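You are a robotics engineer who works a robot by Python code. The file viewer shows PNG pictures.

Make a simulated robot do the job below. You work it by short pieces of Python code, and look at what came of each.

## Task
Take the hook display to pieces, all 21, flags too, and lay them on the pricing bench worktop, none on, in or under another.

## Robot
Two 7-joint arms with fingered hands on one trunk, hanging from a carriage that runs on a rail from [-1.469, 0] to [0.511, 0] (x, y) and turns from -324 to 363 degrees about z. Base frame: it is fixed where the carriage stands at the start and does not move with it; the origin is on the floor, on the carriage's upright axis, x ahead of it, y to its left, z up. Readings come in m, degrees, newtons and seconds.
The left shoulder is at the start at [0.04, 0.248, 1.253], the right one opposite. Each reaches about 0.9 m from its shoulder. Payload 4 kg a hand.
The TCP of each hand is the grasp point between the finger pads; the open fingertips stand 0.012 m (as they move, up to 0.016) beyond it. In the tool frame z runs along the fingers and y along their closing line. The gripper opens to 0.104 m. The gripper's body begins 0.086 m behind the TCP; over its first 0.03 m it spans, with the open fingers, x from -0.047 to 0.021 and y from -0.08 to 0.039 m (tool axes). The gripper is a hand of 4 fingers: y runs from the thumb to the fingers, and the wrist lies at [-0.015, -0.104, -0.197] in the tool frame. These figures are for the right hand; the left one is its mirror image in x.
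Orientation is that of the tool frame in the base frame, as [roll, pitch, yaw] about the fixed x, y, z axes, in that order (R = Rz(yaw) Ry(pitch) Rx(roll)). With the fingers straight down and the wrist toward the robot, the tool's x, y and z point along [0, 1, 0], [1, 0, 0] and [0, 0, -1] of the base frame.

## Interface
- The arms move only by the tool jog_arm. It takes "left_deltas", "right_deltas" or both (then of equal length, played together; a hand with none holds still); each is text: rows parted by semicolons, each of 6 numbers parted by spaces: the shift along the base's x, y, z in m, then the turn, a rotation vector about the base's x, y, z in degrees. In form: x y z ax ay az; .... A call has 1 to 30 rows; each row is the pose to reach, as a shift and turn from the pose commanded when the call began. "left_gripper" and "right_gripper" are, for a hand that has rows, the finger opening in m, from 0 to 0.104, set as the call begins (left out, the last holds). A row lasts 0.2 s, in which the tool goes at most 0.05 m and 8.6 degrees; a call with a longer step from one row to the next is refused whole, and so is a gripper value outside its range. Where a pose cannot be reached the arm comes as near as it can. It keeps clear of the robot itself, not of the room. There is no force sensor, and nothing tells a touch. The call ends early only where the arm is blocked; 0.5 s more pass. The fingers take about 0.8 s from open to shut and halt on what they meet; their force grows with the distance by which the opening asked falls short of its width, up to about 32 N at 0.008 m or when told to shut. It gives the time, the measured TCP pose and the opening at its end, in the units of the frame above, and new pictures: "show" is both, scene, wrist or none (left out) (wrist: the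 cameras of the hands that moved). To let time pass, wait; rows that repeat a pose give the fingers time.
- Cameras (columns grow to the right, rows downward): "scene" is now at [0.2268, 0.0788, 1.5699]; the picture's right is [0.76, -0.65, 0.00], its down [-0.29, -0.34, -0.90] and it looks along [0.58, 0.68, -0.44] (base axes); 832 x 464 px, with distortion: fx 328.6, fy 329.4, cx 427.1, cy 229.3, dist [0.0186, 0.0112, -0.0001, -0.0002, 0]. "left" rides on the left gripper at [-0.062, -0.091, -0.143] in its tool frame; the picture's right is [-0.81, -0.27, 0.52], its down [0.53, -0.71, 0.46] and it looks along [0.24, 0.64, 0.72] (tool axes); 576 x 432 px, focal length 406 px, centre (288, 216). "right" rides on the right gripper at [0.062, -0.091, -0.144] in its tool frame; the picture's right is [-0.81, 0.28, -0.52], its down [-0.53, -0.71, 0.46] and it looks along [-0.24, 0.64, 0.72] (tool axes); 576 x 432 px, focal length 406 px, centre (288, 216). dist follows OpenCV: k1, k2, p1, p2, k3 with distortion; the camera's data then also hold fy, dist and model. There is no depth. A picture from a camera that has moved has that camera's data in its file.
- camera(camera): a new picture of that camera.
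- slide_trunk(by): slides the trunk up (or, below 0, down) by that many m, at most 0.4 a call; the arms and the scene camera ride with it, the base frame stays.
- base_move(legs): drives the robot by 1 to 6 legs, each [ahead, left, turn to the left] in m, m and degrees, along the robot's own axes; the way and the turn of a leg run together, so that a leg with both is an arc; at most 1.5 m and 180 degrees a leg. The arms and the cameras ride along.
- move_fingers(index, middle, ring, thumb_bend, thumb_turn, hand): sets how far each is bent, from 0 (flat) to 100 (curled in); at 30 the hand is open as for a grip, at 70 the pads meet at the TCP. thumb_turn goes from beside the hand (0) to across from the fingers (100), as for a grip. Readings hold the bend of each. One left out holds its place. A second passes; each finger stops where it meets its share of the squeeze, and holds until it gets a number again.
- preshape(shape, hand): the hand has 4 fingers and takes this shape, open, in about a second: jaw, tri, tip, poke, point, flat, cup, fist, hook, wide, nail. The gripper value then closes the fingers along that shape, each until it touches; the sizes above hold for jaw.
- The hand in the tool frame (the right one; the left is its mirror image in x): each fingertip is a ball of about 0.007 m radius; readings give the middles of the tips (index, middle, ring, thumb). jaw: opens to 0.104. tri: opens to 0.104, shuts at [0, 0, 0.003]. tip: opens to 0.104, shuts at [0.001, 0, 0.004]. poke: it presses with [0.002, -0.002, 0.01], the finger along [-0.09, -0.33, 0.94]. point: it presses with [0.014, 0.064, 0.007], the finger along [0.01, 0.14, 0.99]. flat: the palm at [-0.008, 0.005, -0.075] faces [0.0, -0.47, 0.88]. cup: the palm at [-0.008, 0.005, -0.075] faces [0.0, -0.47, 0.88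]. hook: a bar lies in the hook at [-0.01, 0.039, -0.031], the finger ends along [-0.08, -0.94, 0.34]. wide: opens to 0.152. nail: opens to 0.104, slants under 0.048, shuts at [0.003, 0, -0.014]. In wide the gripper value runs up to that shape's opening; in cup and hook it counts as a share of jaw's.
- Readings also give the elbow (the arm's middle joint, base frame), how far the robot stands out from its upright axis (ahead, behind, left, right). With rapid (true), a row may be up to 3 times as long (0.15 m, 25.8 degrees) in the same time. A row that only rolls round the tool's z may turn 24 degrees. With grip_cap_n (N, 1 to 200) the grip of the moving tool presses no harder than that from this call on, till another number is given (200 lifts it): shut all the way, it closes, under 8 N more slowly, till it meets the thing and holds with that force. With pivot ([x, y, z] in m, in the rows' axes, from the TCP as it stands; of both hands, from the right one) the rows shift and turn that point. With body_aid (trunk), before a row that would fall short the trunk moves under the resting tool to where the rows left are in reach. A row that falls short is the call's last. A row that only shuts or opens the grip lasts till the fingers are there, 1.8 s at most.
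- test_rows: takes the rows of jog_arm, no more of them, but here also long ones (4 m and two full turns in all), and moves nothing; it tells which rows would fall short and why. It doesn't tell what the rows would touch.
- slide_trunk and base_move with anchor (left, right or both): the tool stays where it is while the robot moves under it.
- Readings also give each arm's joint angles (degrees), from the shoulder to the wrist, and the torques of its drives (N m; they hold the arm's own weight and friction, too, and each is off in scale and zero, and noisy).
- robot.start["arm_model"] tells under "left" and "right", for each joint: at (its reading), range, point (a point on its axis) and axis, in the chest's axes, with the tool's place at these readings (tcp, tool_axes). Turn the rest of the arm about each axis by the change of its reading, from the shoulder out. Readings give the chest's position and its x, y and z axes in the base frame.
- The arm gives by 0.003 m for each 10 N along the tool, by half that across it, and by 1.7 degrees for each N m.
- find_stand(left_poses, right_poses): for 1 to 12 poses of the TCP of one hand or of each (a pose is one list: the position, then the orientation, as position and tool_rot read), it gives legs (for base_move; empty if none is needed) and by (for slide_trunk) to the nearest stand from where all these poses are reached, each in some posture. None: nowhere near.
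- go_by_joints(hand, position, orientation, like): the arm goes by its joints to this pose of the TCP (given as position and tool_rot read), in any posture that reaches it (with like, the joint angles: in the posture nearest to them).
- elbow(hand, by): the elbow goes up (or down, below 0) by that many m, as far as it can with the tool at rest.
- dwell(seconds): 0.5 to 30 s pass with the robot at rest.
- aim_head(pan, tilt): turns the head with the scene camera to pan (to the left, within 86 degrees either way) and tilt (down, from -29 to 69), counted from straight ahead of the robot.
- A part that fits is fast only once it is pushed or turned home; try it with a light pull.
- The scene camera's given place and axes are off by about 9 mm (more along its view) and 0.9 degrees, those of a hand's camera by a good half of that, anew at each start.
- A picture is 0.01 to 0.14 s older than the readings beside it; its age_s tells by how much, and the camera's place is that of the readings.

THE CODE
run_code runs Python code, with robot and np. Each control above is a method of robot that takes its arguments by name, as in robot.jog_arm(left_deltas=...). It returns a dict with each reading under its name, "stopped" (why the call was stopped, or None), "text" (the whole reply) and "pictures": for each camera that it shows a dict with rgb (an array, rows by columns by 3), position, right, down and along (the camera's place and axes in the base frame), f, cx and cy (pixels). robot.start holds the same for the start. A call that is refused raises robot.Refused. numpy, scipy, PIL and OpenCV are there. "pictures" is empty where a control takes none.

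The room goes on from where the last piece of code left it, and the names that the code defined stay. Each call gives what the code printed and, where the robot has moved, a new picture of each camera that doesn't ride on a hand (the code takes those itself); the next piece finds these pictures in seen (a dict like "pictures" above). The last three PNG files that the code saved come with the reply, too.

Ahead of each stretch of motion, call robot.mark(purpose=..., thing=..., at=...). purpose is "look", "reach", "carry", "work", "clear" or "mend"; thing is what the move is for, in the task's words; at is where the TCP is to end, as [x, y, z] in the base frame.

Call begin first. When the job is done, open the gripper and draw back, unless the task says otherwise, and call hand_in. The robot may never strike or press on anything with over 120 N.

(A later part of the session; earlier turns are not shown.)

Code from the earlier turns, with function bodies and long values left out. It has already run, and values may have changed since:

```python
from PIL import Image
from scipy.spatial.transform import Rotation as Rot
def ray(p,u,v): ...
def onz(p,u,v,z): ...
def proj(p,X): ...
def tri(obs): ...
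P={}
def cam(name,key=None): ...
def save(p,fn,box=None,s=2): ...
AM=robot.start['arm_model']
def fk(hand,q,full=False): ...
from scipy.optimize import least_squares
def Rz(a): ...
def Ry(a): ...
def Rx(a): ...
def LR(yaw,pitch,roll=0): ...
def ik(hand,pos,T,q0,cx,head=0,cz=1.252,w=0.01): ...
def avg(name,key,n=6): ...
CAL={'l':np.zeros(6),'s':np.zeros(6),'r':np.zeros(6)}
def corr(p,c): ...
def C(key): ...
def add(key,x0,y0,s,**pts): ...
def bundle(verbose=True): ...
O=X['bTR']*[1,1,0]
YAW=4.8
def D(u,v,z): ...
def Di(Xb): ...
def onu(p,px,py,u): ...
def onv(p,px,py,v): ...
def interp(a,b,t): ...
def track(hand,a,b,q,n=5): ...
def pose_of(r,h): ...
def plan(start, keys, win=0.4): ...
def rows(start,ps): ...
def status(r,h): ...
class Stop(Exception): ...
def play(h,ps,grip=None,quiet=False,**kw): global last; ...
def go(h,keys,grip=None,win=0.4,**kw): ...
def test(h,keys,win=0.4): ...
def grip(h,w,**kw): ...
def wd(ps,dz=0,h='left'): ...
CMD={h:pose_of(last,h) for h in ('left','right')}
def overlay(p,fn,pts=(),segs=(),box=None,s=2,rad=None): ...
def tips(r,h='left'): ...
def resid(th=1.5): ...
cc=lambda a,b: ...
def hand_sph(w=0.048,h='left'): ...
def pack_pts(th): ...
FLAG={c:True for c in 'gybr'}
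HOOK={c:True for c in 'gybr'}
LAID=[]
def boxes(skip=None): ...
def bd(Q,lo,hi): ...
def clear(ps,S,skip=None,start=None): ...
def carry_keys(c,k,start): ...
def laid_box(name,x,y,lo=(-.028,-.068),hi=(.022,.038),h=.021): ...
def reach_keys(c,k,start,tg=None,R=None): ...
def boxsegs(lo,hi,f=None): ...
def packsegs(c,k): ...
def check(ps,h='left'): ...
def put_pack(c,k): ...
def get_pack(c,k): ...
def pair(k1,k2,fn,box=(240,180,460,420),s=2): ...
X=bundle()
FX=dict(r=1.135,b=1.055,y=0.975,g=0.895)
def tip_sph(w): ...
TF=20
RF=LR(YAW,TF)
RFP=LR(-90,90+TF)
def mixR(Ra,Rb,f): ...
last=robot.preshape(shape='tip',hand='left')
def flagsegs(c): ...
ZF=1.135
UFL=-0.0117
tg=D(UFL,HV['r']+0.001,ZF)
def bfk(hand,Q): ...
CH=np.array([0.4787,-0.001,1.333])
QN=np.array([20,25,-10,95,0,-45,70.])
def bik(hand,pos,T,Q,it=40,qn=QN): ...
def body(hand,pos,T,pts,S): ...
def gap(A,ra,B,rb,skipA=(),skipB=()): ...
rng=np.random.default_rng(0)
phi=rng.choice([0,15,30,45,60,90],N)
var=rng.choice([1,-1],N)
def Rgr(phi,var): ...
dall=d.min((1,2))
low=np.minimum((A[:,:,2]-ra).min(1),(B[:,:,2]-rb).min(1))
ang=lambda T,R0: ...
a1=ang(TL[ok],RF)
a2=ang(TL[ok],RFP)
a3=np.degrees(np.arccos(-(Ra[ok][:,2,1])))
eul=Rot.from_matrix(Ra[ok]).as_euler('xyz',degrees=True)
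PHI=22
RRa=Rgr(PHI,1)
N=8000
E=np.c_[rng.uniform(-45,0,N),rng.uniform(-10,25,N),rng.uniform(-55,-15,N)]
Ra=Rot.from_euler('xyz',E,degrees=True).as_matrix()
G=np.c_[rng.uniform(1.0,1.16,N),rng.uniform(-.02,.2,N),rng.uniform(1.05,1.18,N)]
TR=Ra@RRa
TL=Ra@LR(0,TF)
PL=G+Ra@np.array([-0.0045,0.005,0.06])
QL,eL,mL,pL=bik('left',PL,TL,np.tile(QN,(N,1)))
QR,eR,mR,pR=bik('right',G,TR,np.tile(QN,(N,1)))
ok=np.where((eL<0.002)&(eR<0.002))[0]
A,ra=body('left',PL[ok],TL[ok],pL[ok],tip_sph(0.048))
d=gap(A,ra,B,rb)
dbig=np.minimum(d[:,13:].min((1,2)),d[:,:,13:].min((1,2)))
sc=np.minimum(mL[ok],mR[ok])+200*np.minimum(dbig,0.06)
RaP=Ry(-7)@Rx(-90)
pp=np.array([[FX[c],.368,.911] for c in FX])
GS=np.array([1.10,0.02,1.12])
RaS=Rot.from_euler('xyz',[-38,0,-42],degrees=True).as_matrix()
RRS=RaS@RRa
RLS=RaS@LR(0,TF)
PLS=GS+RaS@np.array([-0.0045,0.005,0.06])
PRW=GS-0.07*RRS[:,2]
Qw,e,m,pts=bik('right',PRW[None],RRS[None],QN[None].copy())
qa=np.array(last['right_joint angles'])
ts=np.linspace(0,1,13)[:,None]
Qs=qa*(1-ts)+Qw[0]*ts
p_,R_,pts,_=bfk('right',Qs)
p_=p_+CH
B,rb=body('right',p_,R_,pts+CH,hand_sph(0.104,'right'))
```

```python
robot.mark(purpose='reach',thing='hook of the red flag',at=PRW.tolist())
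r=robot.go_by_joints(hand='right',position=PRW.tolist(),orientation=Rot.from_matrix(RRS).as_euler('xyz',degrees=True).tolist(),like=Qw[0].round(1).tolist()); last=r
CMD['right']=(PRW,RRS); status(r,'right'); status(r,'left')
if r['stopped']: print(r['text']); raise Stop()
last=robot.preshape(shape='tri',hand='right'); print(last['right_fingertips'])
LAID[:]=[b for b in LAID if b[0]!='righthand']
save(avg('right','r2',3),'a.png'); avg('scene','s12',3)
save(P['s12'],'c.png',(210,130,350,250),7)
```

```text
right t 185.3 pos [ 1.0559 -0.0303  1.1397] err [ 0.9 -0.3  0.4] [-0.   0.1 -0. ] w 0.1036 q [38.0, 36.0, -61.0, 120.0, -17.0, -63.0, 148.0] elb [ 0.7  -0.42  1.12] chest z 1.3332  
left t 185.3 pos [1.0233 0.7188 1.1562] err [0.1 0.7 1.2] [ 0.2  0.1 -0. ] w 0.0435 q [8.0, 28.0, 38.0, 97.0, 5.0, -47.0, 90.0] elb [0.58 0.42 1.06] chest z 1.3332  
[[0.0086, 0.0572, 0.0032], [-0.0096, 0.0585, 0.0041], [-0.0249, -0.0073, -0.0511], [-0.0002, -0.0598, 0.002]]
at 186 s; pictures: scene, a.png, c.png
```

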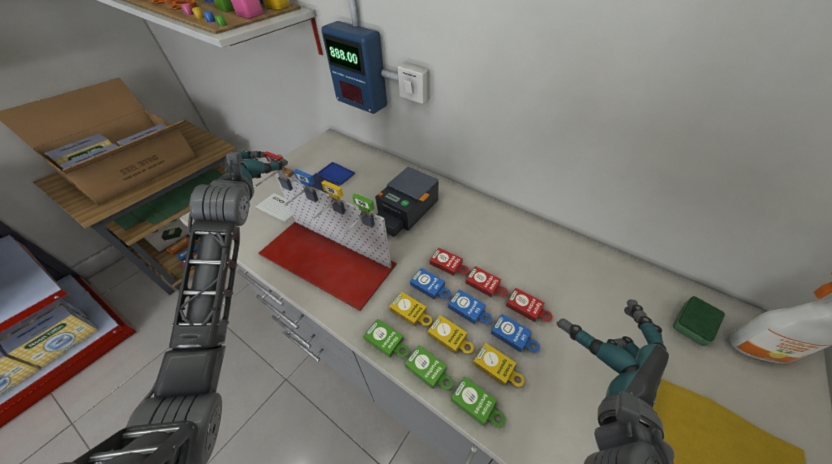

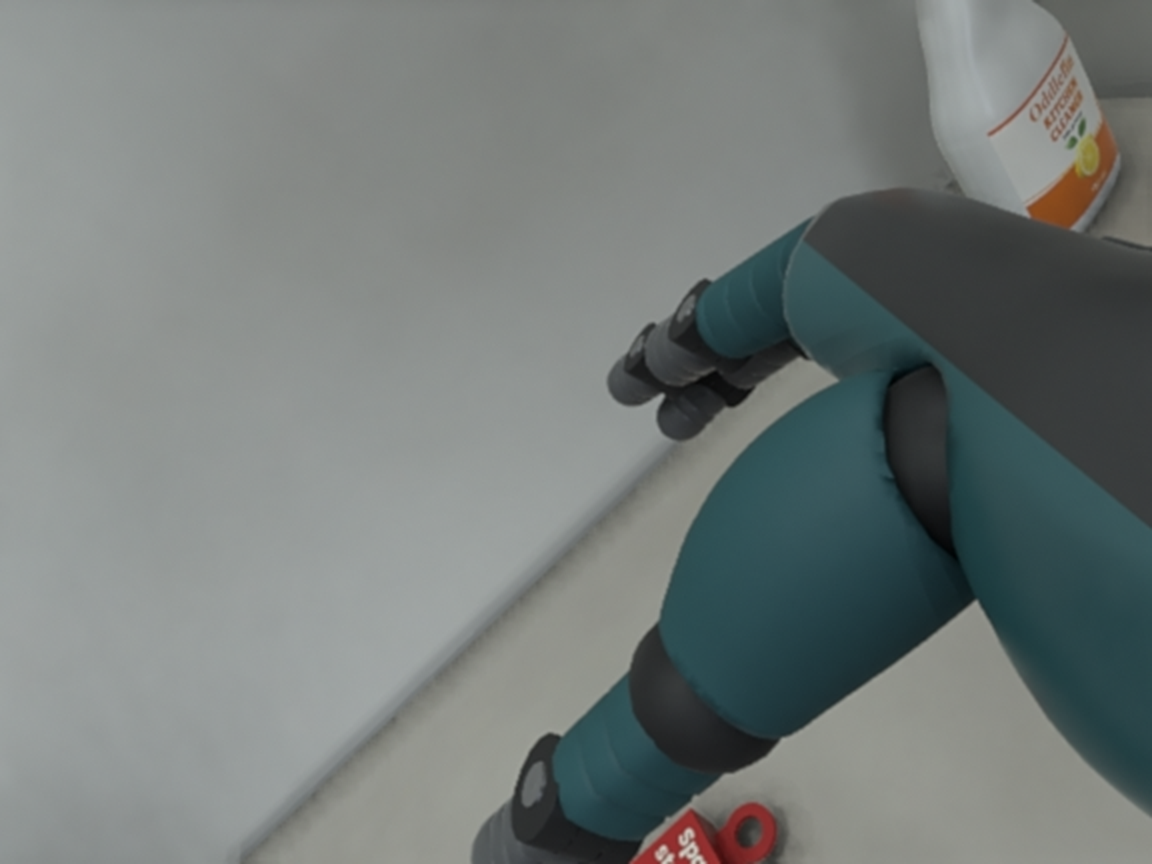

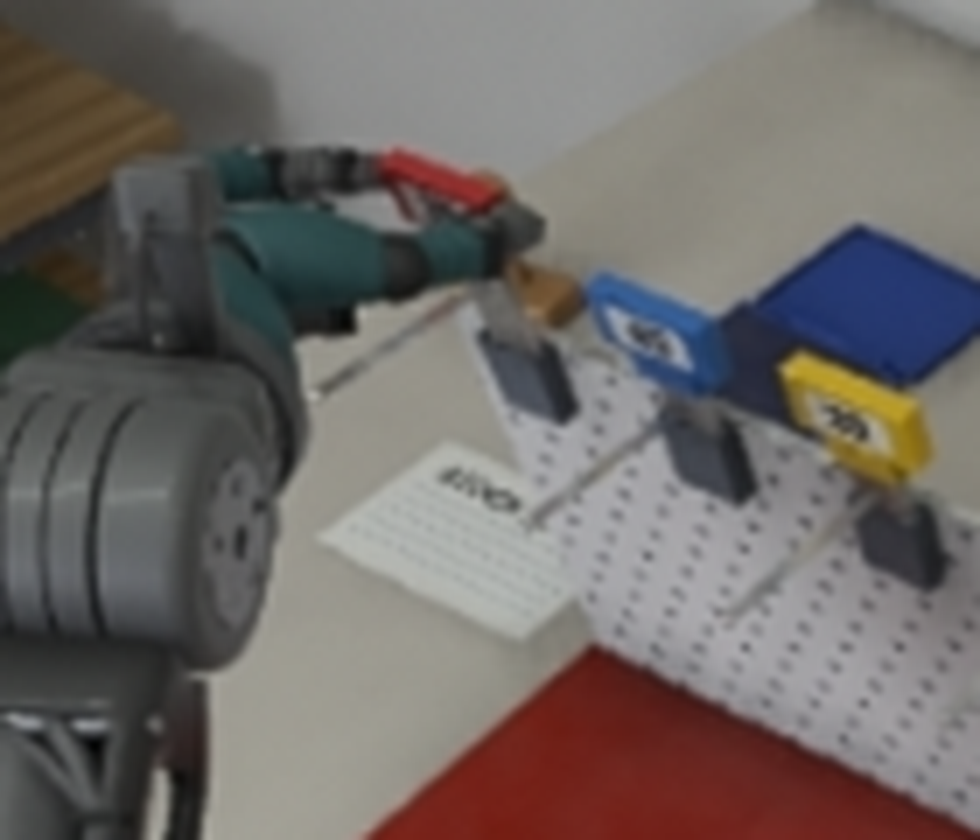

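```python
print('right wall',onz(C('s2'),1100/1.5,696/1.5,0.9),onz(C('s2'),890/1.5,360/1.5,0.9),onz(C('s1'),607,272,0.9),onz(C('s1'),560,463,0.0))
def play2(pl,pr,gl=None,gr=None,**kw):
    global last
    n=max(len(pl),len(pr)); pl=list(pl) or [CMD['left']]; pr=list(pr) or [CMD['right']]
    pl+=[pl[-1]]*(n-len(pl)); pr+=[pr[-1]]*(n-len(pr))
    while pl:
        a=dict(left_deltas=rows(CMD['left'],pl[:30]),right_deltas=rows(CMD['right'],pr[:30]))
        if gl is not None: a['left_gripper']=gl
        if gr is not None: a['right_gripper']=gr
        gl=gr=None
        r=robot.jog_arm(**a,**kw); last=r; CMD['left']=pl[:30][-1]; CMD['right']=pr[:30][-1]; pl=pl[30:]; pr=pr[30:]
        status(r,'left'); status(r,'right')
        if r['stopped'] or max(np.linalg.norm(np.array(r[h+'_position'])-CMD[h][0]) for h in CMD)>0.008: print(r['text']); raise Stop()
    return r
def check2(pl,pr):
    n=max(len(pl),len(pr)); pl=list(pl) or [CMD['left']]; pr=list(pr) or [CMD['right']]
    pl+=[pl[-1]]*(n-len(pl)); pr+=[pr[-1]]*(n-len(pr))
    t=robot.test_rows(left_deltas=rows(CMD['left'],pl[:30]),right_deltas=rows(CMD['right'],pr[:30]))['text']
    if 'short' in t or 'in reach' not in t: print(t); raise Stop()
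def handgap(pl,pr,SL,SR):
    n=max(len(pl),len(pr)); pl=list(pl) or [CMD['left']]; pr=list(pr) or [CMD['right']]
    pl+=[pl[-1]]*(n-len(pl)); pr+=[pr[-1]]*(n-len(pr)); best=(9,)
    for i,(a,b) in enumerate(zip(pl,pr)):
        A=a[0]+SL[:,:3]@a[1].T; B=b[0]+SR[:,:3]@b[1].T
        d=np.linalg.norm(A[:,None]-B[None],axis=2)-SL[:,3][:,None]-SR[:,3][None]
        best=min(best,(round(float(d.min()),3),i,[int(x) for x in np.unravel_index(d.argmin(),d.shape)]))
    return best
def asm_pts(hook=True):
    g=[[u,v,z] for u in(0,.01) for v in(-.026,.024) for z in(.009,-.015)]+[[u,v,-.025] for u in(0,.01) for v in(-.015,.013)]
    if hook: g+=[[.005,v,z] for v in(-.012,.01) for z in(-.05,-.078)]+[[u,-.001,-.036] for u in(-.02,-.045,-.07)]
    g=np.array(g); return np.c_[g@LR(0,TF),np.full(len(g),0.001)]
def out_keys(c,g0):
    t=Di(g0); f={'r':0.55,'b':0.45,'y':0.35,'g':0.2}[c]
    ks=[(g0+[0,0,0.04],RF,0.04),(g0+[0,0,0.065],RF,0.10),(D(-0.04,t[1]-0.025,1.235),RF,0.16),
        (D(-0.03,-0.06,1.235),mixR(RF,RLS,f),0.22),(PLS+RaS@np.array([0,0.04,0.02]),RLS,0.22),(PLS,RLS,0.12)]
    return ks
g0=tg.copy()
ks=out_keys('r',g0); ps=plan(CMD['left'],ks,0.3); SL=np.r_[tip_sph(0.048),asm_pts()]
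print(len(ps),wd(ps,0.08),clear(ps[3:],SL,'r'),handgap(ps,[],SL,hand_sph(0.06,'right')))
print(np.array([Di(p) for p,R in ps[:8]]))
check2(ps,[])
```

```text
right wall [ 0.9033 -0.4864  0.9   ] [ 1.4465 -0.4832  0.9   ] [ 0.8451 -0.4627  0.9   ] [ 0.6692 -0.5044  0.    ]
24 [0.49 0.49 0.49 0.49 0.47 0.45 0.43 0.4  0.39 0.37 0.36 0.35 0.34 0.33 0.34 0.36 0.37 0.39 0.41 0.44 0.46 0.46 0.45 0.45] [((175, 19, 32), 'b2'), ((177, 19, 32), 'r2'), ((196, 19, 32), 'y2'), ((205, 19, 5), 'b1')] (0.056, 23, [30, 1])
[[-0.0117  0.3024  1.1577]
 [-0.0117  0.3024  1.1648]
 [-0.0117  0.3024  1.1734]
 [-0.0119  0.3022  1.1885]
 [-0.0193  0.2957  1.2085]
 [-0.0339  0.2794  1.2276]
 [-0.0391  0.2467  1.235 ]
 [-0.0378  0.204   1.235 ]]
at 186 s; pictures: scene
```

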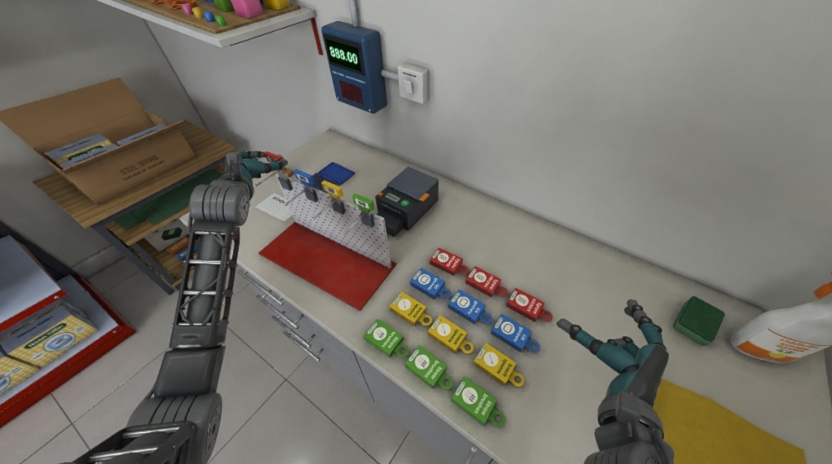

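```python
def clear(ps,S,skip=None,start=None):
    if start is not None: ps=[start]+list(ps)
    ps2=[interp(ps[i],ps[i+1],t) for i in range(len(ps)-1) for t in(.25,.5,.75,1)]
    best={}
    for i,(p,R) in enumerate(ps2):
        W=p+S[:,:3]@R.T; Q=(W-O)@Rz(YAW)
        ds=[(n,bd(Q,lo,hi)) for n,lo,hi in boxes(skip)]+[(n,bd(W,lo,hi)) for n,lo,hi in LAID+[('printer',(1.15,.455,.9),(1.36,.6,.99))]]
        for n,d in ds:
            d=(d-S[:,3])*1000; j=d.argmin()
            if n not in best or d[j]<best[n][0]: best[n]=(round(float(d[j]),1),i//4,int(j))
    return sorted([(v,n) for n,v in best.items()])[:4]
print(clear(ps[3:],SL,'r'))
print(last['stands out'],last['right_elbow'])
print('r1',onz(C('r1'),887/2,700/2,0.9),onz(C('r1'),884/2,860/2,0.9),onz(C('r1'),874/2,860/2,0.9))
save(P['s1'],'a.png',(480,200,680,464),4); save(P['s2'],'b.png',(540,200,832,464),3)
```

```text
[((20.3, 2, 30), 'bflag'), ((21.5, 0, 30), 'board'), ((21.8, 5, 32), 'yflag'), ((22.6, 6, 32), 'gflag')]
[0.635, 0.094, 0.771, 0.492] [0.6952, -0.4167, 1.1218]
r1 [ 1.3097 -0.4826  0.9   ] [ 1.1663 -0.4852  0.9   ] [ 1.162  -0.4738  0.9   ]
at 186 s; pictures: a.png, b.png
```

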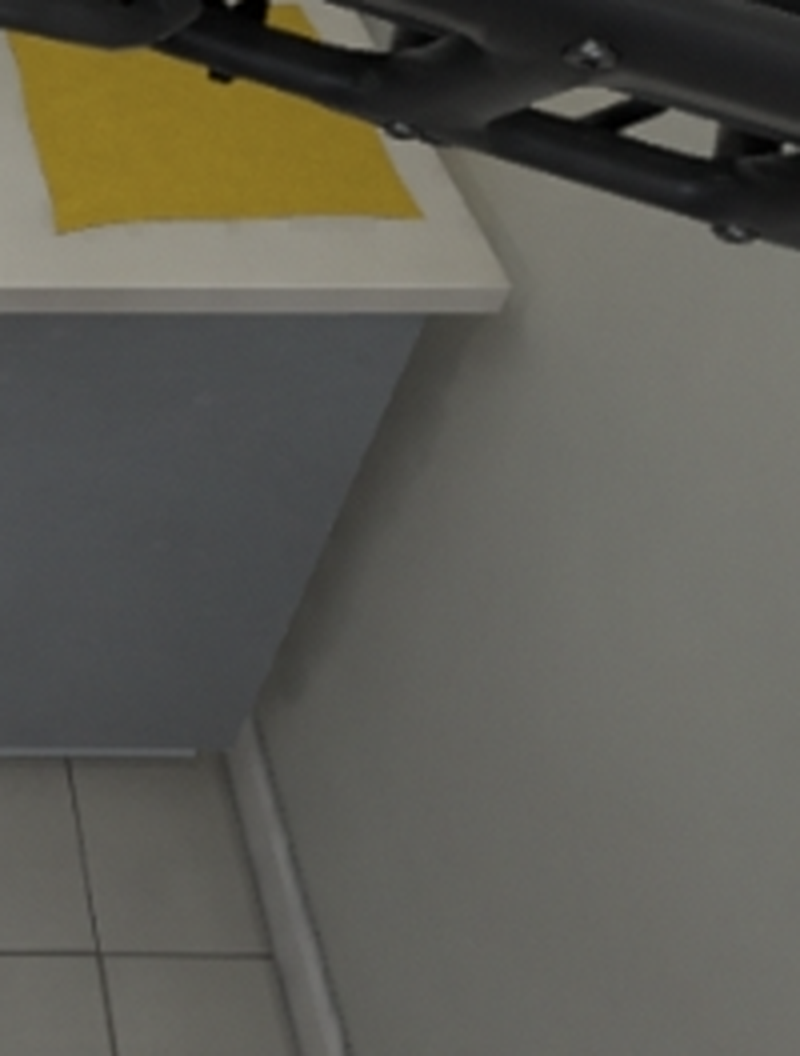

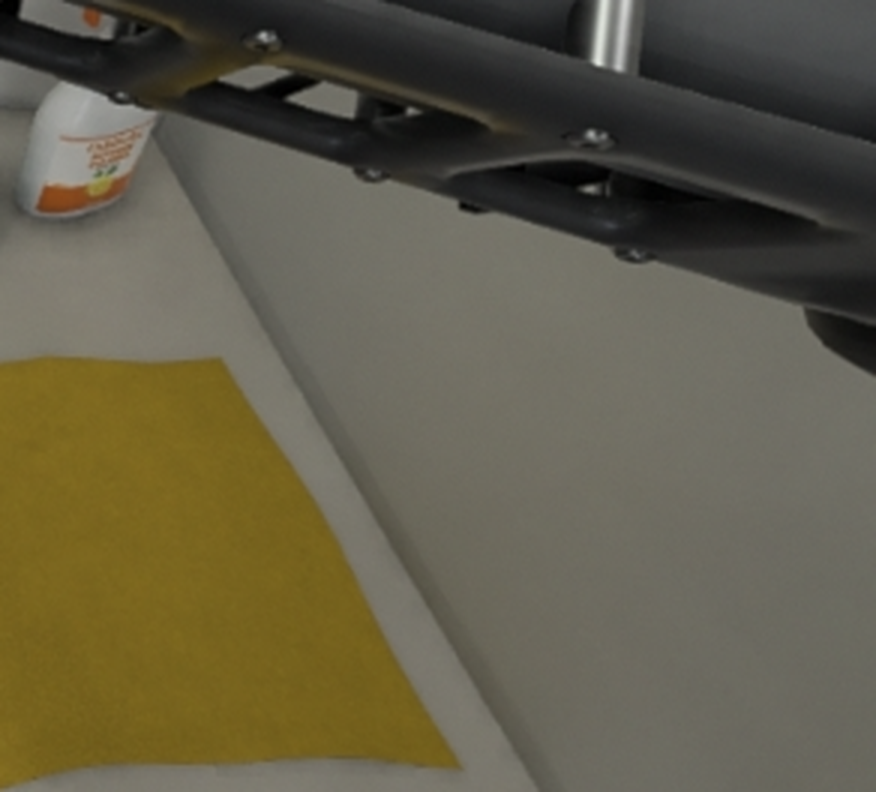

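```python
def onx(p,u,v,x):
    o,d=ray(p,u,v); return o+d*(x-o[0])/d[0]
xw=onz(C('s2'),500/1.5,355/1.5,0.9)[0]; print('back wall',xw, onz(C('l2'),770/2,117/2,0.9))
print(onx(C('s2'),1050/1.5,1/1.5,xw),onx(C('s2'),986/1.5,138/1.5,xw),onx(C('r1'),1150/2,136/2,xw),onx(C('r1'),1042/2,213/2,xw),onx(C('s1'),595,1,xw),onx(C('s1'),577,70,xw))
print('skirting',onz(C('s1'),480+298/4,200+1050/4,0),onz(C('s1'),480+228/4,200+760/4,0))
print(last['right_joint torques'])
```

```text
back wall 1.4718749619593694 [1.4739 0.2787 0.9   ]
[ 1.4719 -0.5027  1.4675] [ 1.4719 -0.5002  1.3084] [ 1.4719 -0.2357  1.3246] [ 1.4719 -0.2366  1.2515] [ 1.4719 -0.5023  1.426 ] [ 1.4719 -0.5053  1.2351]
skirting [ 0.6705 -0.4834  0.    ] [ 0.9468 -0.4886  0.    ]
[11.82, 1.47, 7.14, 2.95, -0.81, 0.51, 0.27]
at 186 s; pictures: none, as the robot has not moved
```

```python
qb=np.array(last['right_joint angles']); Qs=qa*(1-ts)+qb*ts; print('elbow y on the way it came',(bfk('right',Qs)[2][:,3,1]+CH[1]).round(3))
def worst_elbow(ps):
    sh=np.array([0.5187,-0.249,1.333]); out=[]
    for p,R in ps:
        w=p+R@np.array([-0.015,-0.104,-0.197]); d=np.linalg.norm(w-sh); n=(w-sh)/d
        a=(0.326**2-0.354**2+d*d)/(2*d); rr=np.sqrt(max(0.326**2-a*a,0))
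        out.append(sh[1]+a*n[1]-rr*np.sqrt(1-n[1]**2))
    return np.round(out,3)
print('now',worst_elbow([CMD['right']]))
GS=np.array([1.15,0.085,1.12]); PLS=GS+RaS@np.array([-0.0045,0.005,0.06]); PRW=GS-0.06*RRS[:,2]
RaP=Rz(-42)@Ry(-7)@Rx(-90); RRP=RaP@RRa
HX=dict(r=1.215,b=1.13,y=1.045,g=0.96); HY=-0.075
print(worst_elbow([(PRW,RRS),(GS,RRS)]+[(np.array([HX[c],HY,z]),RRP) for c in HX for z in(.915,.97)]))
for c in HX: print(c,worst_elbow(plan((GS,RRS),[(np.array([HX[c],HY,.97]),RRP,0.2)])))
pp=np.array([[HX[c],HY,.915] for c in HX]); print(bik('right',pp,np.tile(RRP,(4,1,1)),np.tile(QN,(4,1)))[:3])
print(bik('right',np.array([GS,PRW]),np.tile(RRS,(2,1,1)),np.tile(QN,(2,1)))[:3],bik('left',PLS[None],RLS[None],QN[None].copy())[:3])
ks=out_keys('r',g0); pl=plan(CMD['left'],ks,0.3); pr=plan(CMD['right'],[(PRW,RRS,0.12)],0.3)
print(len(pl),wd(pl,0.08).min(),clear(pl[3:],SL,'r'),handgap(pl,pr,SL,hand_sph(0.05,'right')))
check2(pl,pr)
```

```text
elbow y on the way it came [-0.322 -0.33  -0.338 -0.347 -0.355 -0.363 -0.371 -0.379 -0.387 -0.394 -0.402 -0.41  -0.417]
now [-0.443]
[-0.368 -0.315 -0.277 -0.299 -0.34  -0.354 -0.376 -0.386 -0.397 -0.405]
r [-0.318 -0.324 -0.33  -0.332 -0.331 -0.325 -0.314 -0.303 -0.299]
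b [-0.319 -0.329 -0.34  -0.348 -0.354 -0.356 -0.356 -0.354 -0.354]
y [-0.32  -0.333 -0.348 -0.361 -0.371 -0.378 -0.383 -0.386 -0.386]
g [-0.32  -0.334 -0.351 -0.365 -0.377 -0.386 -0.394 -0.4   -0.403 -0.405]
(array([[ 45.3895,   2.4127, -47.1186,  53.5916, -10.163 , -61.2331,  95.0588],
       [ 29.6466,   7.5966, -42.4964,  79.4282, -17.1199, -71.9478,  92.2313],
       [ 14.9974,   8.9464, -39.4955,  97.5527, -24.8567, -77.5643,  89.2765],
       [  0.3014,   8.9312, -38.6313, 111.6844, -33.624 , -79.5843,  87.0333]]), array([0., 0., 0., 0.]), array([25.4127, 30.5966, 31.9464, 31.9312]))
(array([[ 28.4506,  -2.0214, -40.4389,  88.7175, -29.949 , -47.8099, 125.245 ],
       [ 21.1439,   2.5235, -37.1493, 103.0378, -25.8329, -51.3586, 117.8203]]), array([0., 0.]), array([20.9786, 25.5235])) (array([[ 32.5941,  10.1716, -14.0054,  98.9856,  20.6623, -73.4592, 113.6156]]), array([0.]), array([33.1716]))
23 0.34 [((19.9, 2, 30), 'bflag'), ((21.8, 4, 32), 'yflag'), ((22.7, 6, 32), 'gflag'), ((22.8, 0, 30), 'board')] (0.045, 22, [30, 1])
at 186 s; pictures: scene
```

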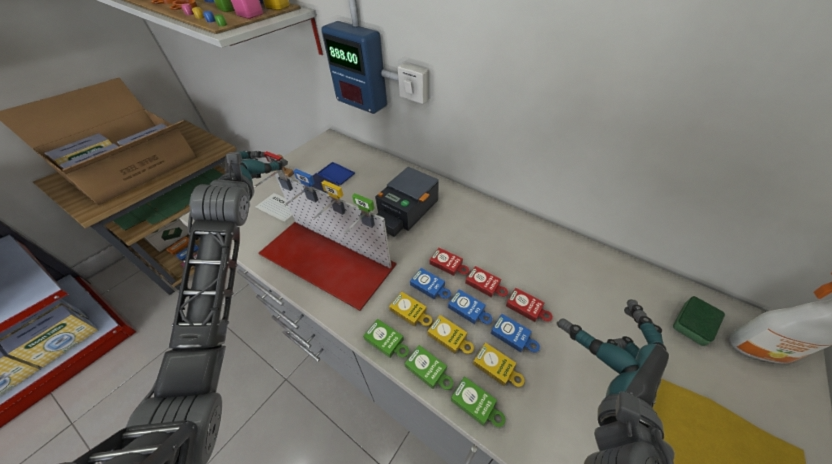

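```python
pr=plan(CMD['right'],[(PRW,RRS,0.12)],0.2)
robot.mark(purpose='carry',thing='red flag with its hook',at=PLS.tolist())
r=play2(pl,pr,gr=0.045); FLAG['r']=HOOK['r']=False
print(r['left_fingertips'],r['right_fingertips'],r['stands out'])
def AS(u,v,z,pose=None):
    # point of the held assembly, in the measures it had on the board
    p,R=pose or pose_of(last,'left'); return p+R@LR(0,TF).T@np.array([u-UFL,v-0.001,z-ZF])
def asmsegs(pose=None):
    f=lambda q:AS(*q,pose)
    return boxsegs((-.0122,-.0247,1.1205),(-.0022,.0247,1.1437),f)+boxsegs((-.0085,-.011,1.06),(-.006,.011,1.11),f)+[(f((-.009,0,1.0985)),f((-.08,0,1.102)))]
avg('right','r3',4); avg('left','lf4',2); avg('scene','s13',4)
overlay(C('r3'),'a.png',tips(last,'right'),asmsegs(),s=2,rad=0.007); save(P['r3'],'b.png',(60,160,360,432),4)
overlay(C('s13'),'c.png',(),asmsegs(),box=(460,200,640,380),s=6)
```

```text
left t 191.4 pos [1.1729 0.1191 1.1631] err [-1.1  0.7 -1.1] [ 0.1  0.2 -0.2] w 0.0434 q [33.0, 13.0, -16.0, 99.0, 22.0, -73.0, 116.0] elb [0.72 0.31 1.08] chest z 1.3327  
right t 191.4 pos [1.1106 0.0423 1.1375] err [-0.8  0.2  1. ] [-0.1  0.   0.2] w 0.044 q [44.0, 21.0, -63.0, 103.0, -18.0, -62.0, 147.0] elb [ 0.74 -0.34  1.12] chest z 1.3327  
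[[0.0002, 0.0288, 0.0046], [0.0089, -0.0017, -0.059], [0.026, -0.0036, -0.0659], [-0.0004, -0.0318, 0.0037]] [[0.0086, 0.0298, 0.0039], [-0.009, 0.0285, 0.0041], [-0.0245, -0.0072, -0.0549], [0.0005, -0.0299, 0.0027]] [0.723, 0.094, 0.378, 0.41]
at 191 s; pictures: scene, a.png, b.png, c.png
```

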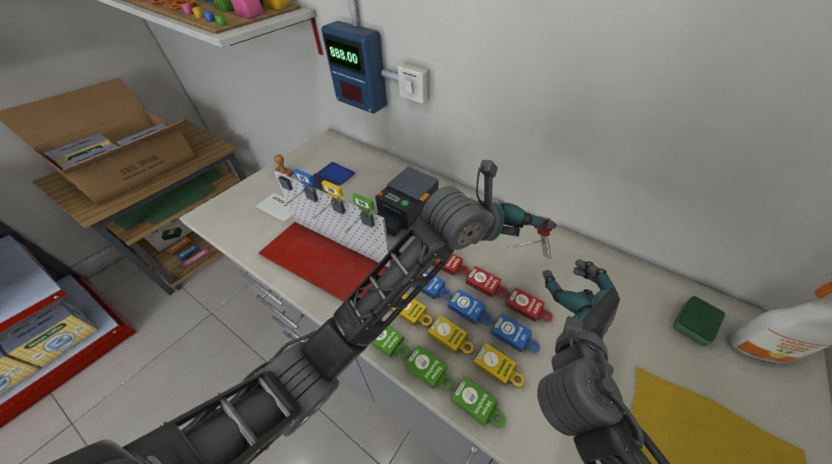

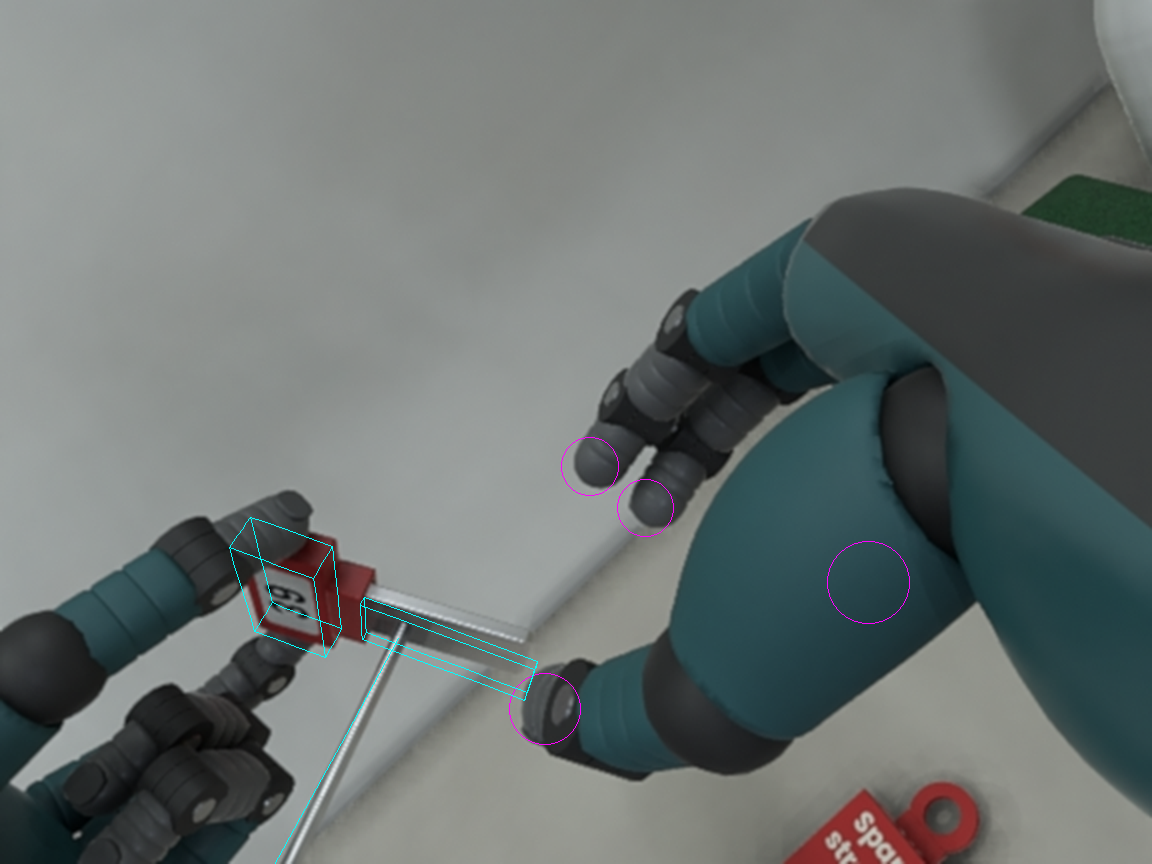

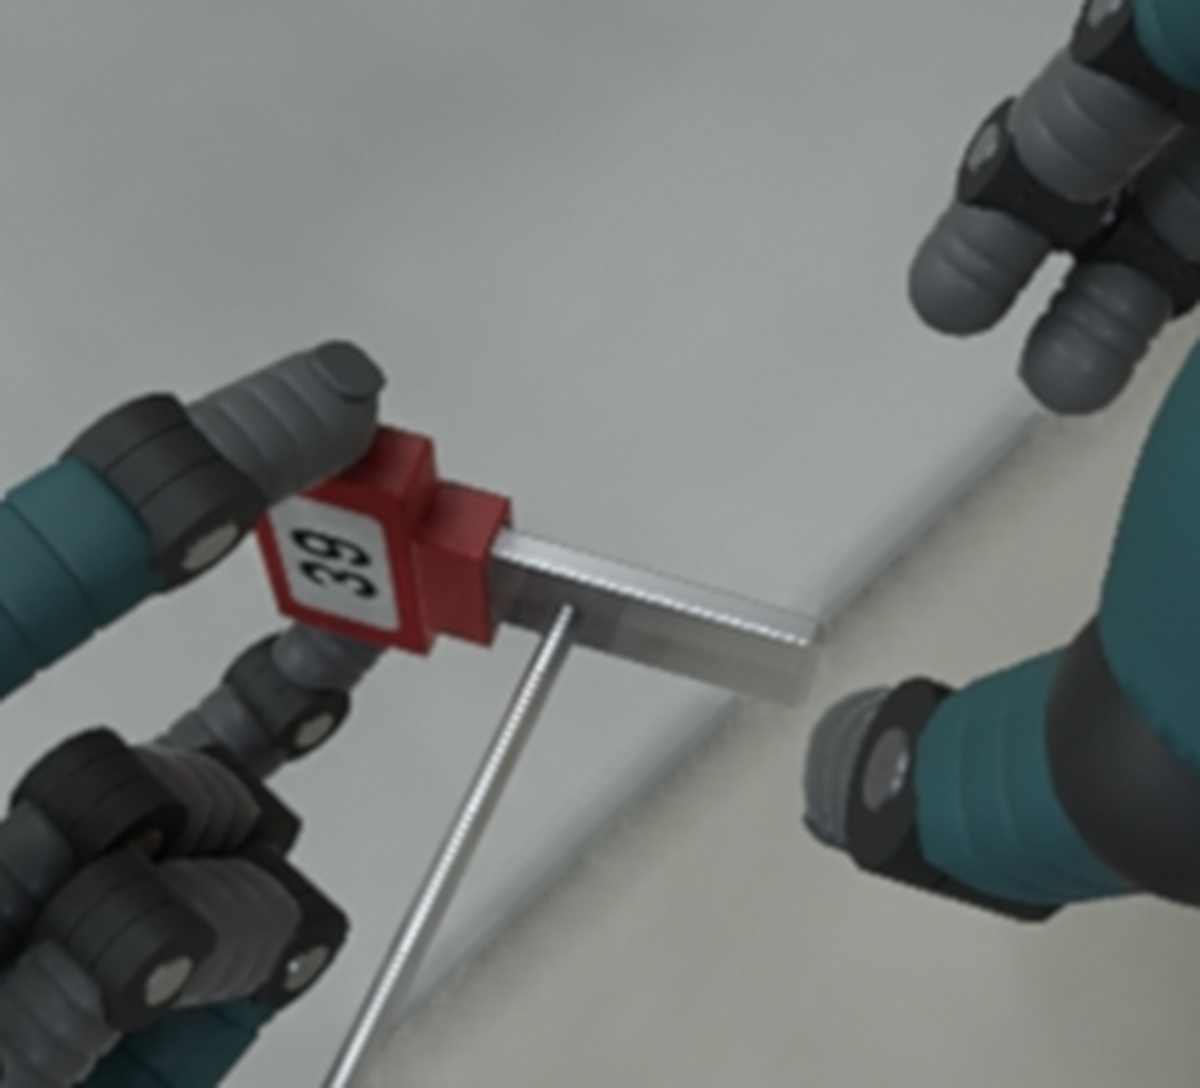

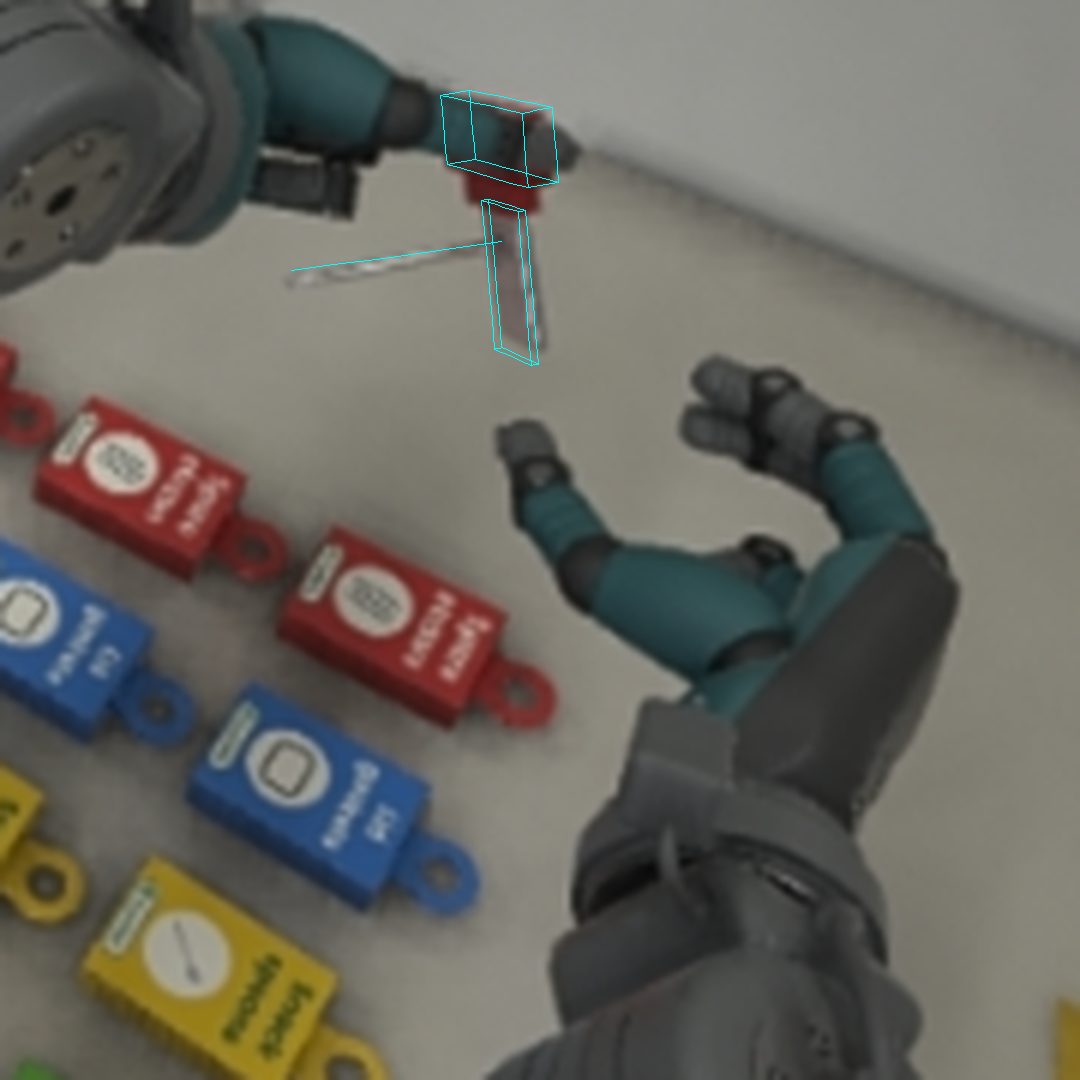

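```python
c3=lambda a,b:(60+a/4,160+b/4)
poseL=(PLS,RLS); poseL=pose_of(last,'left')
tipsR3=tips(last,'right')
pR2=pose_of(last,'right')
def fit_r(x,show=False):
    cr=x[:6]; dt=x[6:9]; dr=x[9:12]; zb,th,wv,zr=x[12:16]
    def A(u,v,z):
        q=np.array([u+.0072,v,z-1.134]); q=Rot.from_rotvec(np.radians(dr)).apply(q)+dt
        return AS(q[0]-.0072,q[1],q[2]+1.134,poseL)
    p=corr(P['r3'],cr); res=[]
    for X_,uv in [(tipsR3[0],c3(962,283)),(tipsR3[1],c3(1072,362))]: res+=list((proj(p,X_)[0]-uv)/1.5)
    for X_,uv in [(A(-.0122,-.0247,1.1205),c3(398,495)),(A(-.0022,-.0247,1.1205),c3(430,438)),(A(-.0122,.0247,1.1205),c3(428,655)),(A(-.0122,.0247,1.1437),c3(281,613)),
        (A(-.0122,-.01375,1.1103),c3(492,547)),(A(-.0022,-.01375,1.1103),c3(510,498)),(A(-.0122,.01375,1.1103),c3(489,646)),
        (A(-.0072-th/2,-wv,zb),c3(810,643)),(A(-.0072+th/2,-wv,zb),c3(815,615)),(A(-.0072-th/2,wv,zb),c3(802,708)),(A(-.0072-th/2,0,zr),c3(570,605))]: res+=list((proj(p,X_)[0]-uv)/0.7)
    s=C('s13')
    for X_,uv in [(A(-.080,0,1.102),(460+290/6,200+283/6)),(A(-.0072+th/2,-wv,zb),(460+547/6,200+345/6))]: res+=list((proj(s,X_)[0]-uv)/0.8)
    p0=corr(P['r0'],cr); res+=list((proj(p0,X['fFR'])[0]-[31.5,29])/1.5)
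    res+=list(cr[:3]/0.003)+list(cr[3:]/0.3)+list(dt/0.0015)+list(dr/[1.5,6,1.5])
    return np.array(res)
s_=least_squares(fit_r,np.r_[CAL['r'],np.zeros(6),1.065,.005,.011,1.0985],x_scale=np.r_[[.001]*3,[.1]*3,[.001]*3,[1]*3,[.001]*4])
print(s_.x.round(4),s_.fun.round(1))
im=Image.fromarray(np.concatenate([P[k]['rgb'][180:420,240:400] for k in('lf3','lf4')],1)); im.resize((im.width*4,im.height*4),Image.LANCZOS).save('a.png')
```

```text
[-0.0053  0.0028 -0.0028 -0.1044 -0.2125 -0.0767 -0.0006 -0.0003  0.0012 -0.9359 -3.5502 -0.2844  1.0651  0.004   0.0107  1.0993] [-0.4 -0.8 -0.5 -0.3  1.1  0.3  1.3 -2.2  0.4  0.5  0.7  0.2 -3.8  3.8  0.1 -1.3  0.5 -0.4  0.7 -0.1  1.7  0.5 -2.2 -1.1 -0.1  0.5  1.6 -0.6  1.
 -0.6  0.  -0.2 -1.8  0.9 -0.9 -0.3 -0.7 -0.3 -0.4 -0.2  0.8 -0.6 -0.6 -0.2]
at 191 s; pictures: a.png
```

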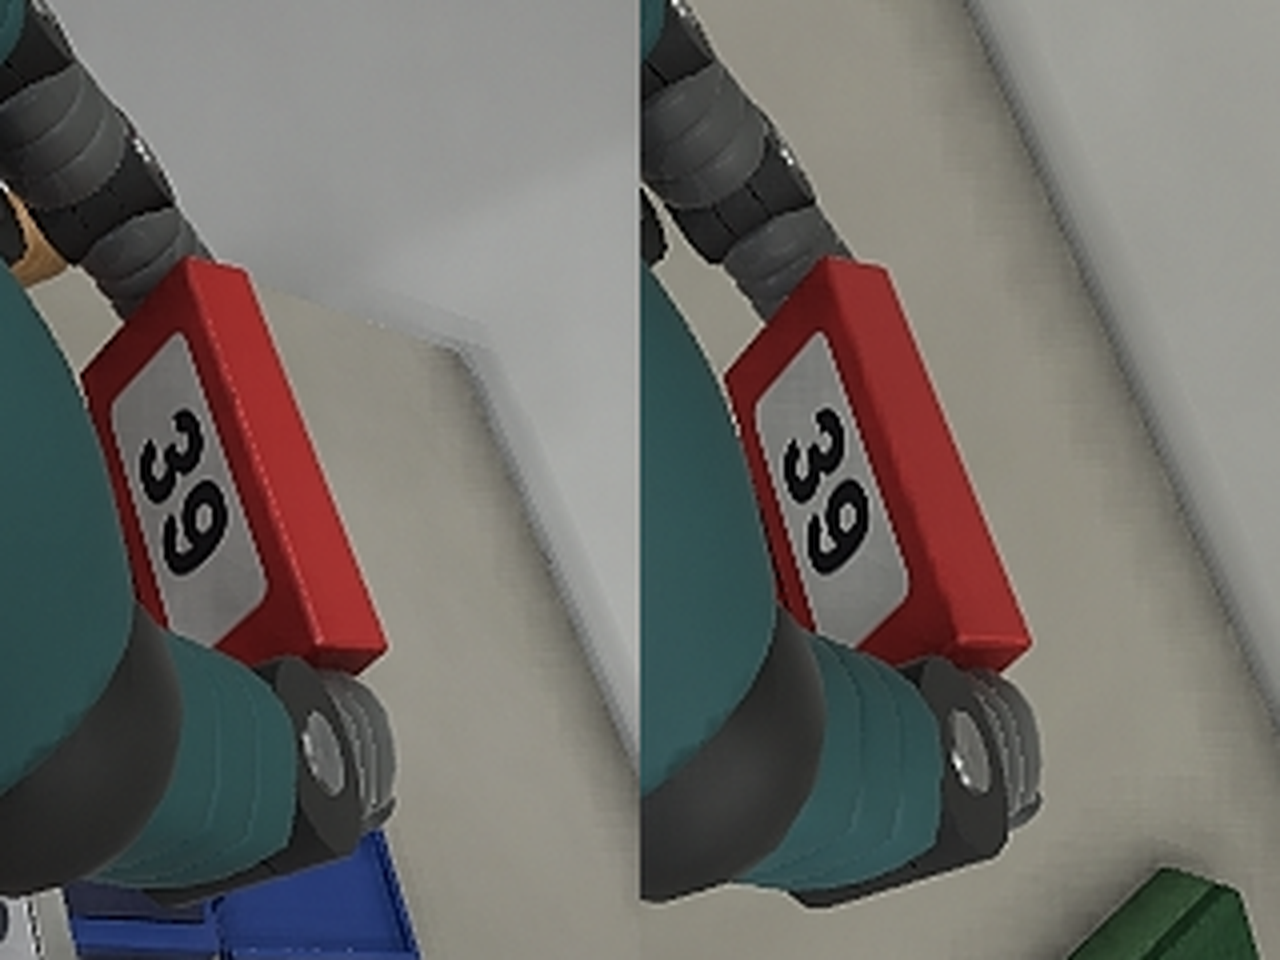

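```python
CAL['r']=s_.x[:6].copy(); xf=s_.x.copy()
def Afit(u,v,z):
    q=np.array([u+.0072,v,z-1.134]); q=Rot.from_rotvec(np.radians(xf[9:12])).apply(q)+xf[6:9]
    return AS(q[0]-.0072,q[1],q[2]+1.134,poseL)
GR=CMD['right'][0]+Afit(-.0072+.0005,-.0047,1.0795)-pR2[0]
print(GR,RaS.T@(GR-GS))
robot.mark(purpose='reach',thing='hook of the red flag',at=GR.tolist())
pr=plan(CMD['right'],[(GR-0.025*RRS[:,2],RRS,0.10),(GR,RRS,0.06)],0.3); check(pr,'right')
print(handgap([],pr,np.r_[tip_sph(0.048),asm_pts(False)],hand_sph(0.045,'right')))
play('right',pr)
avg('right','r4',3); save(P['r4'],'a.png',(140,160,440,432),4)
save(avg('scene','s14',3),'c.png',(480,190,620,330),6)
```

```text
[1.1534 0.0851 1.1238] [ 0.0025 -0.0005  0.0044]
(0.027, 4, [27, 0])
right t 193.0 pos [1.1552 0.0864 1.1232] err [ 1.8  1.3 -0.6] [-0.1  0.   0.2] w 0.044 q [48.0, 12.0, -64.0, 88.0, -20.0, -56.0, 149.0] elb [ 0.76 -0.29  1.12] chest z 1.3333
at 193 s; pictures: scene, a.png, c.png
```

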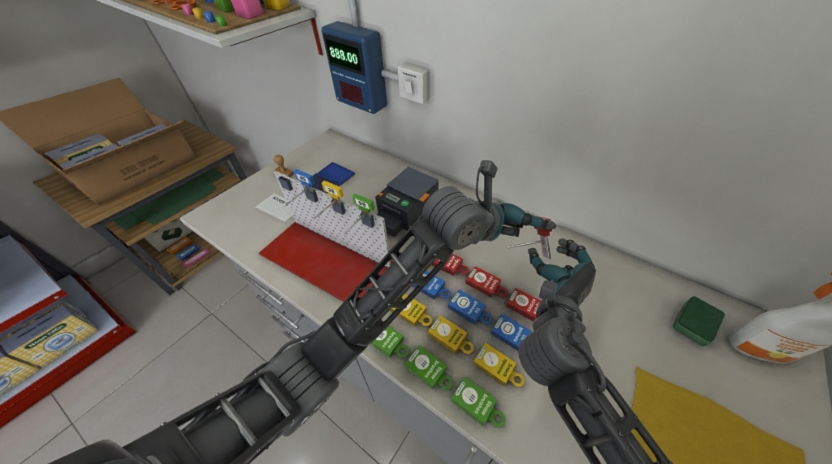

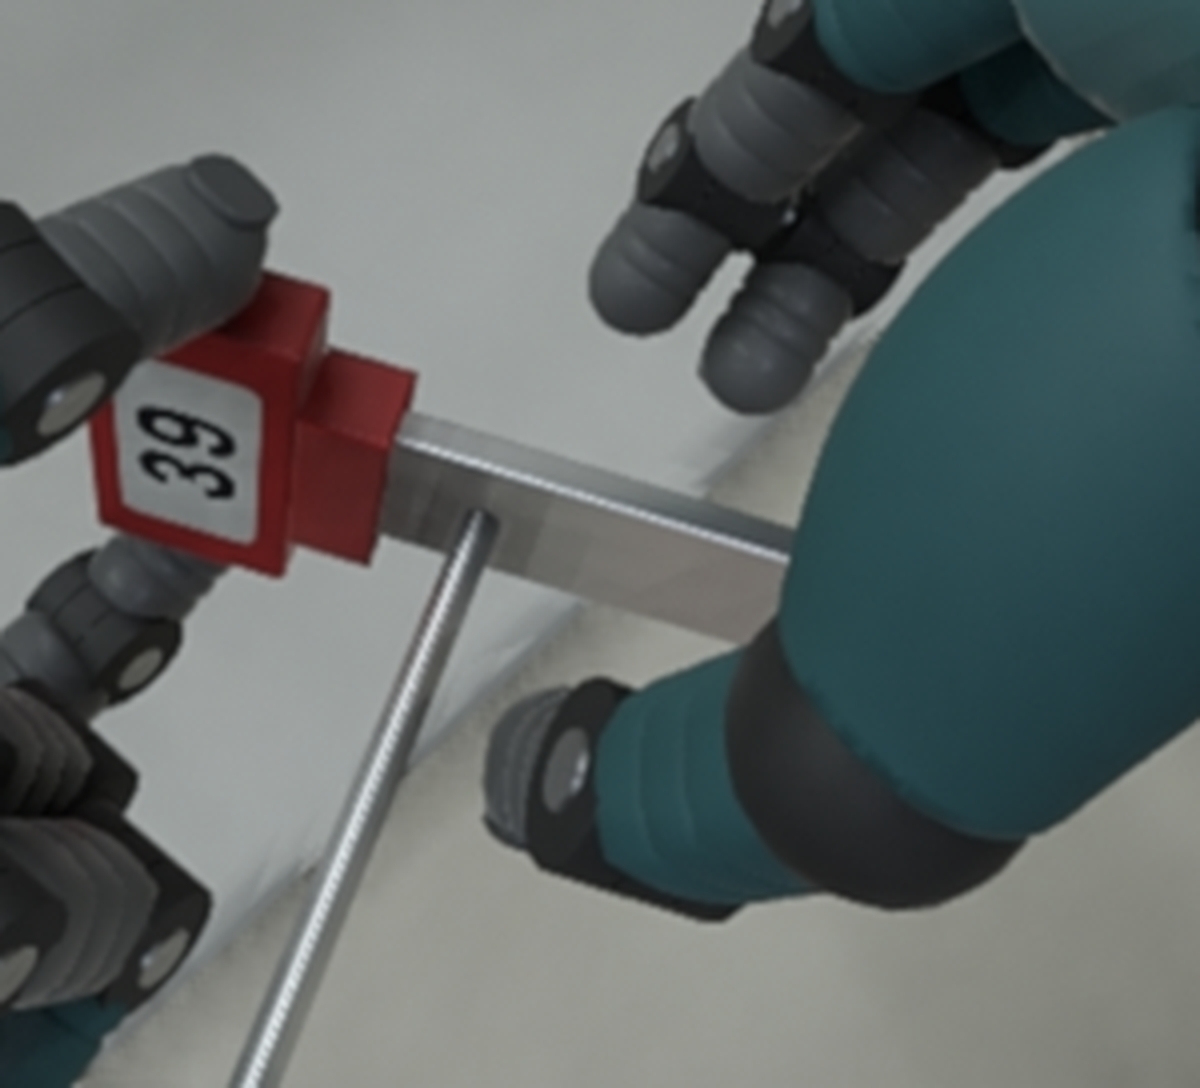

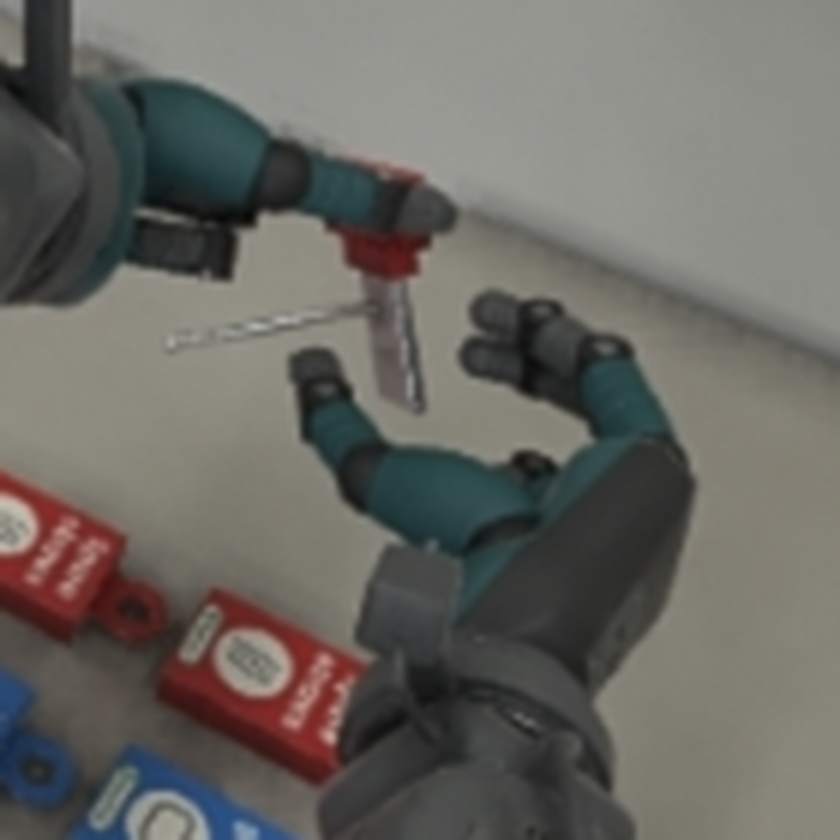

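```python
c4=lambda a,b:(140+a/4,160+b/4)
pR4=pose_of(last,'right')
for n,a,b in [('flag nf',(398,495),(298,357)),('flag ff',(428,655),(283,577)),('sleeve nf',(492,547),(391,437)),('sleeve nb',(510,498),(416,374)),('sleeve ff',(489,646),(369,565)),('root',(570,605),(483,515))]:
    Y,e=tri([(C('r3'),*c3(*a)),(C('r4'),*c4(*b))]); print(n,RaS.T@(Y-pR4[0]),e)
print([ (RaS.T@(t-pR4[0])).round(4) for t in tips(last,'right')])
print('fit',[(RaS.T@(Afit(*q)-pR4[0])).round(4) for q in((-.0092,0,1.0993),(-.0072,0,1.065))])
overlay(C('r4'),'a.png',tips(last,'right'),boxsegs((-.0092,-.0107,1.065),(-.0052,.0107,1.11),lambda q:Afit(*q)),box=(140,160,440,432),s=3,rad=0.007)
```

```text
flag nf [-0.0147 -0.0324  0.0367] [0.0012, 0.0012]
flag ff [-0.0131  0.0164  0.0368] [0.0006, 0.0006]
sleeve nf [-0.0084 -0.0139  0.0281] [0.001, 0.001]
sleeve nb [-0.0035 -0.0189  0.0278] [0.0011, 0.0011]
sleeve ff [-0.0132  0.0057  0.027 ] [0.0008, 0.0008]
root [-0.0094 -0.0071  0.0167] [0.0011, 0.0011]
[array([0.0298, 0.0005, 0.0095]), array([ 0.0285,  0.0072, -0.0067]), array([-0.007 , -0.0418, -0.0432]), array([-0.0299,  0.0022,  0.0014])]
fit [array([-0.0048,  0.002 ,  0.0191]), array([-0.0008,  0.0014, -0.015 ])]
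at 193 s; pictures: a.png
```

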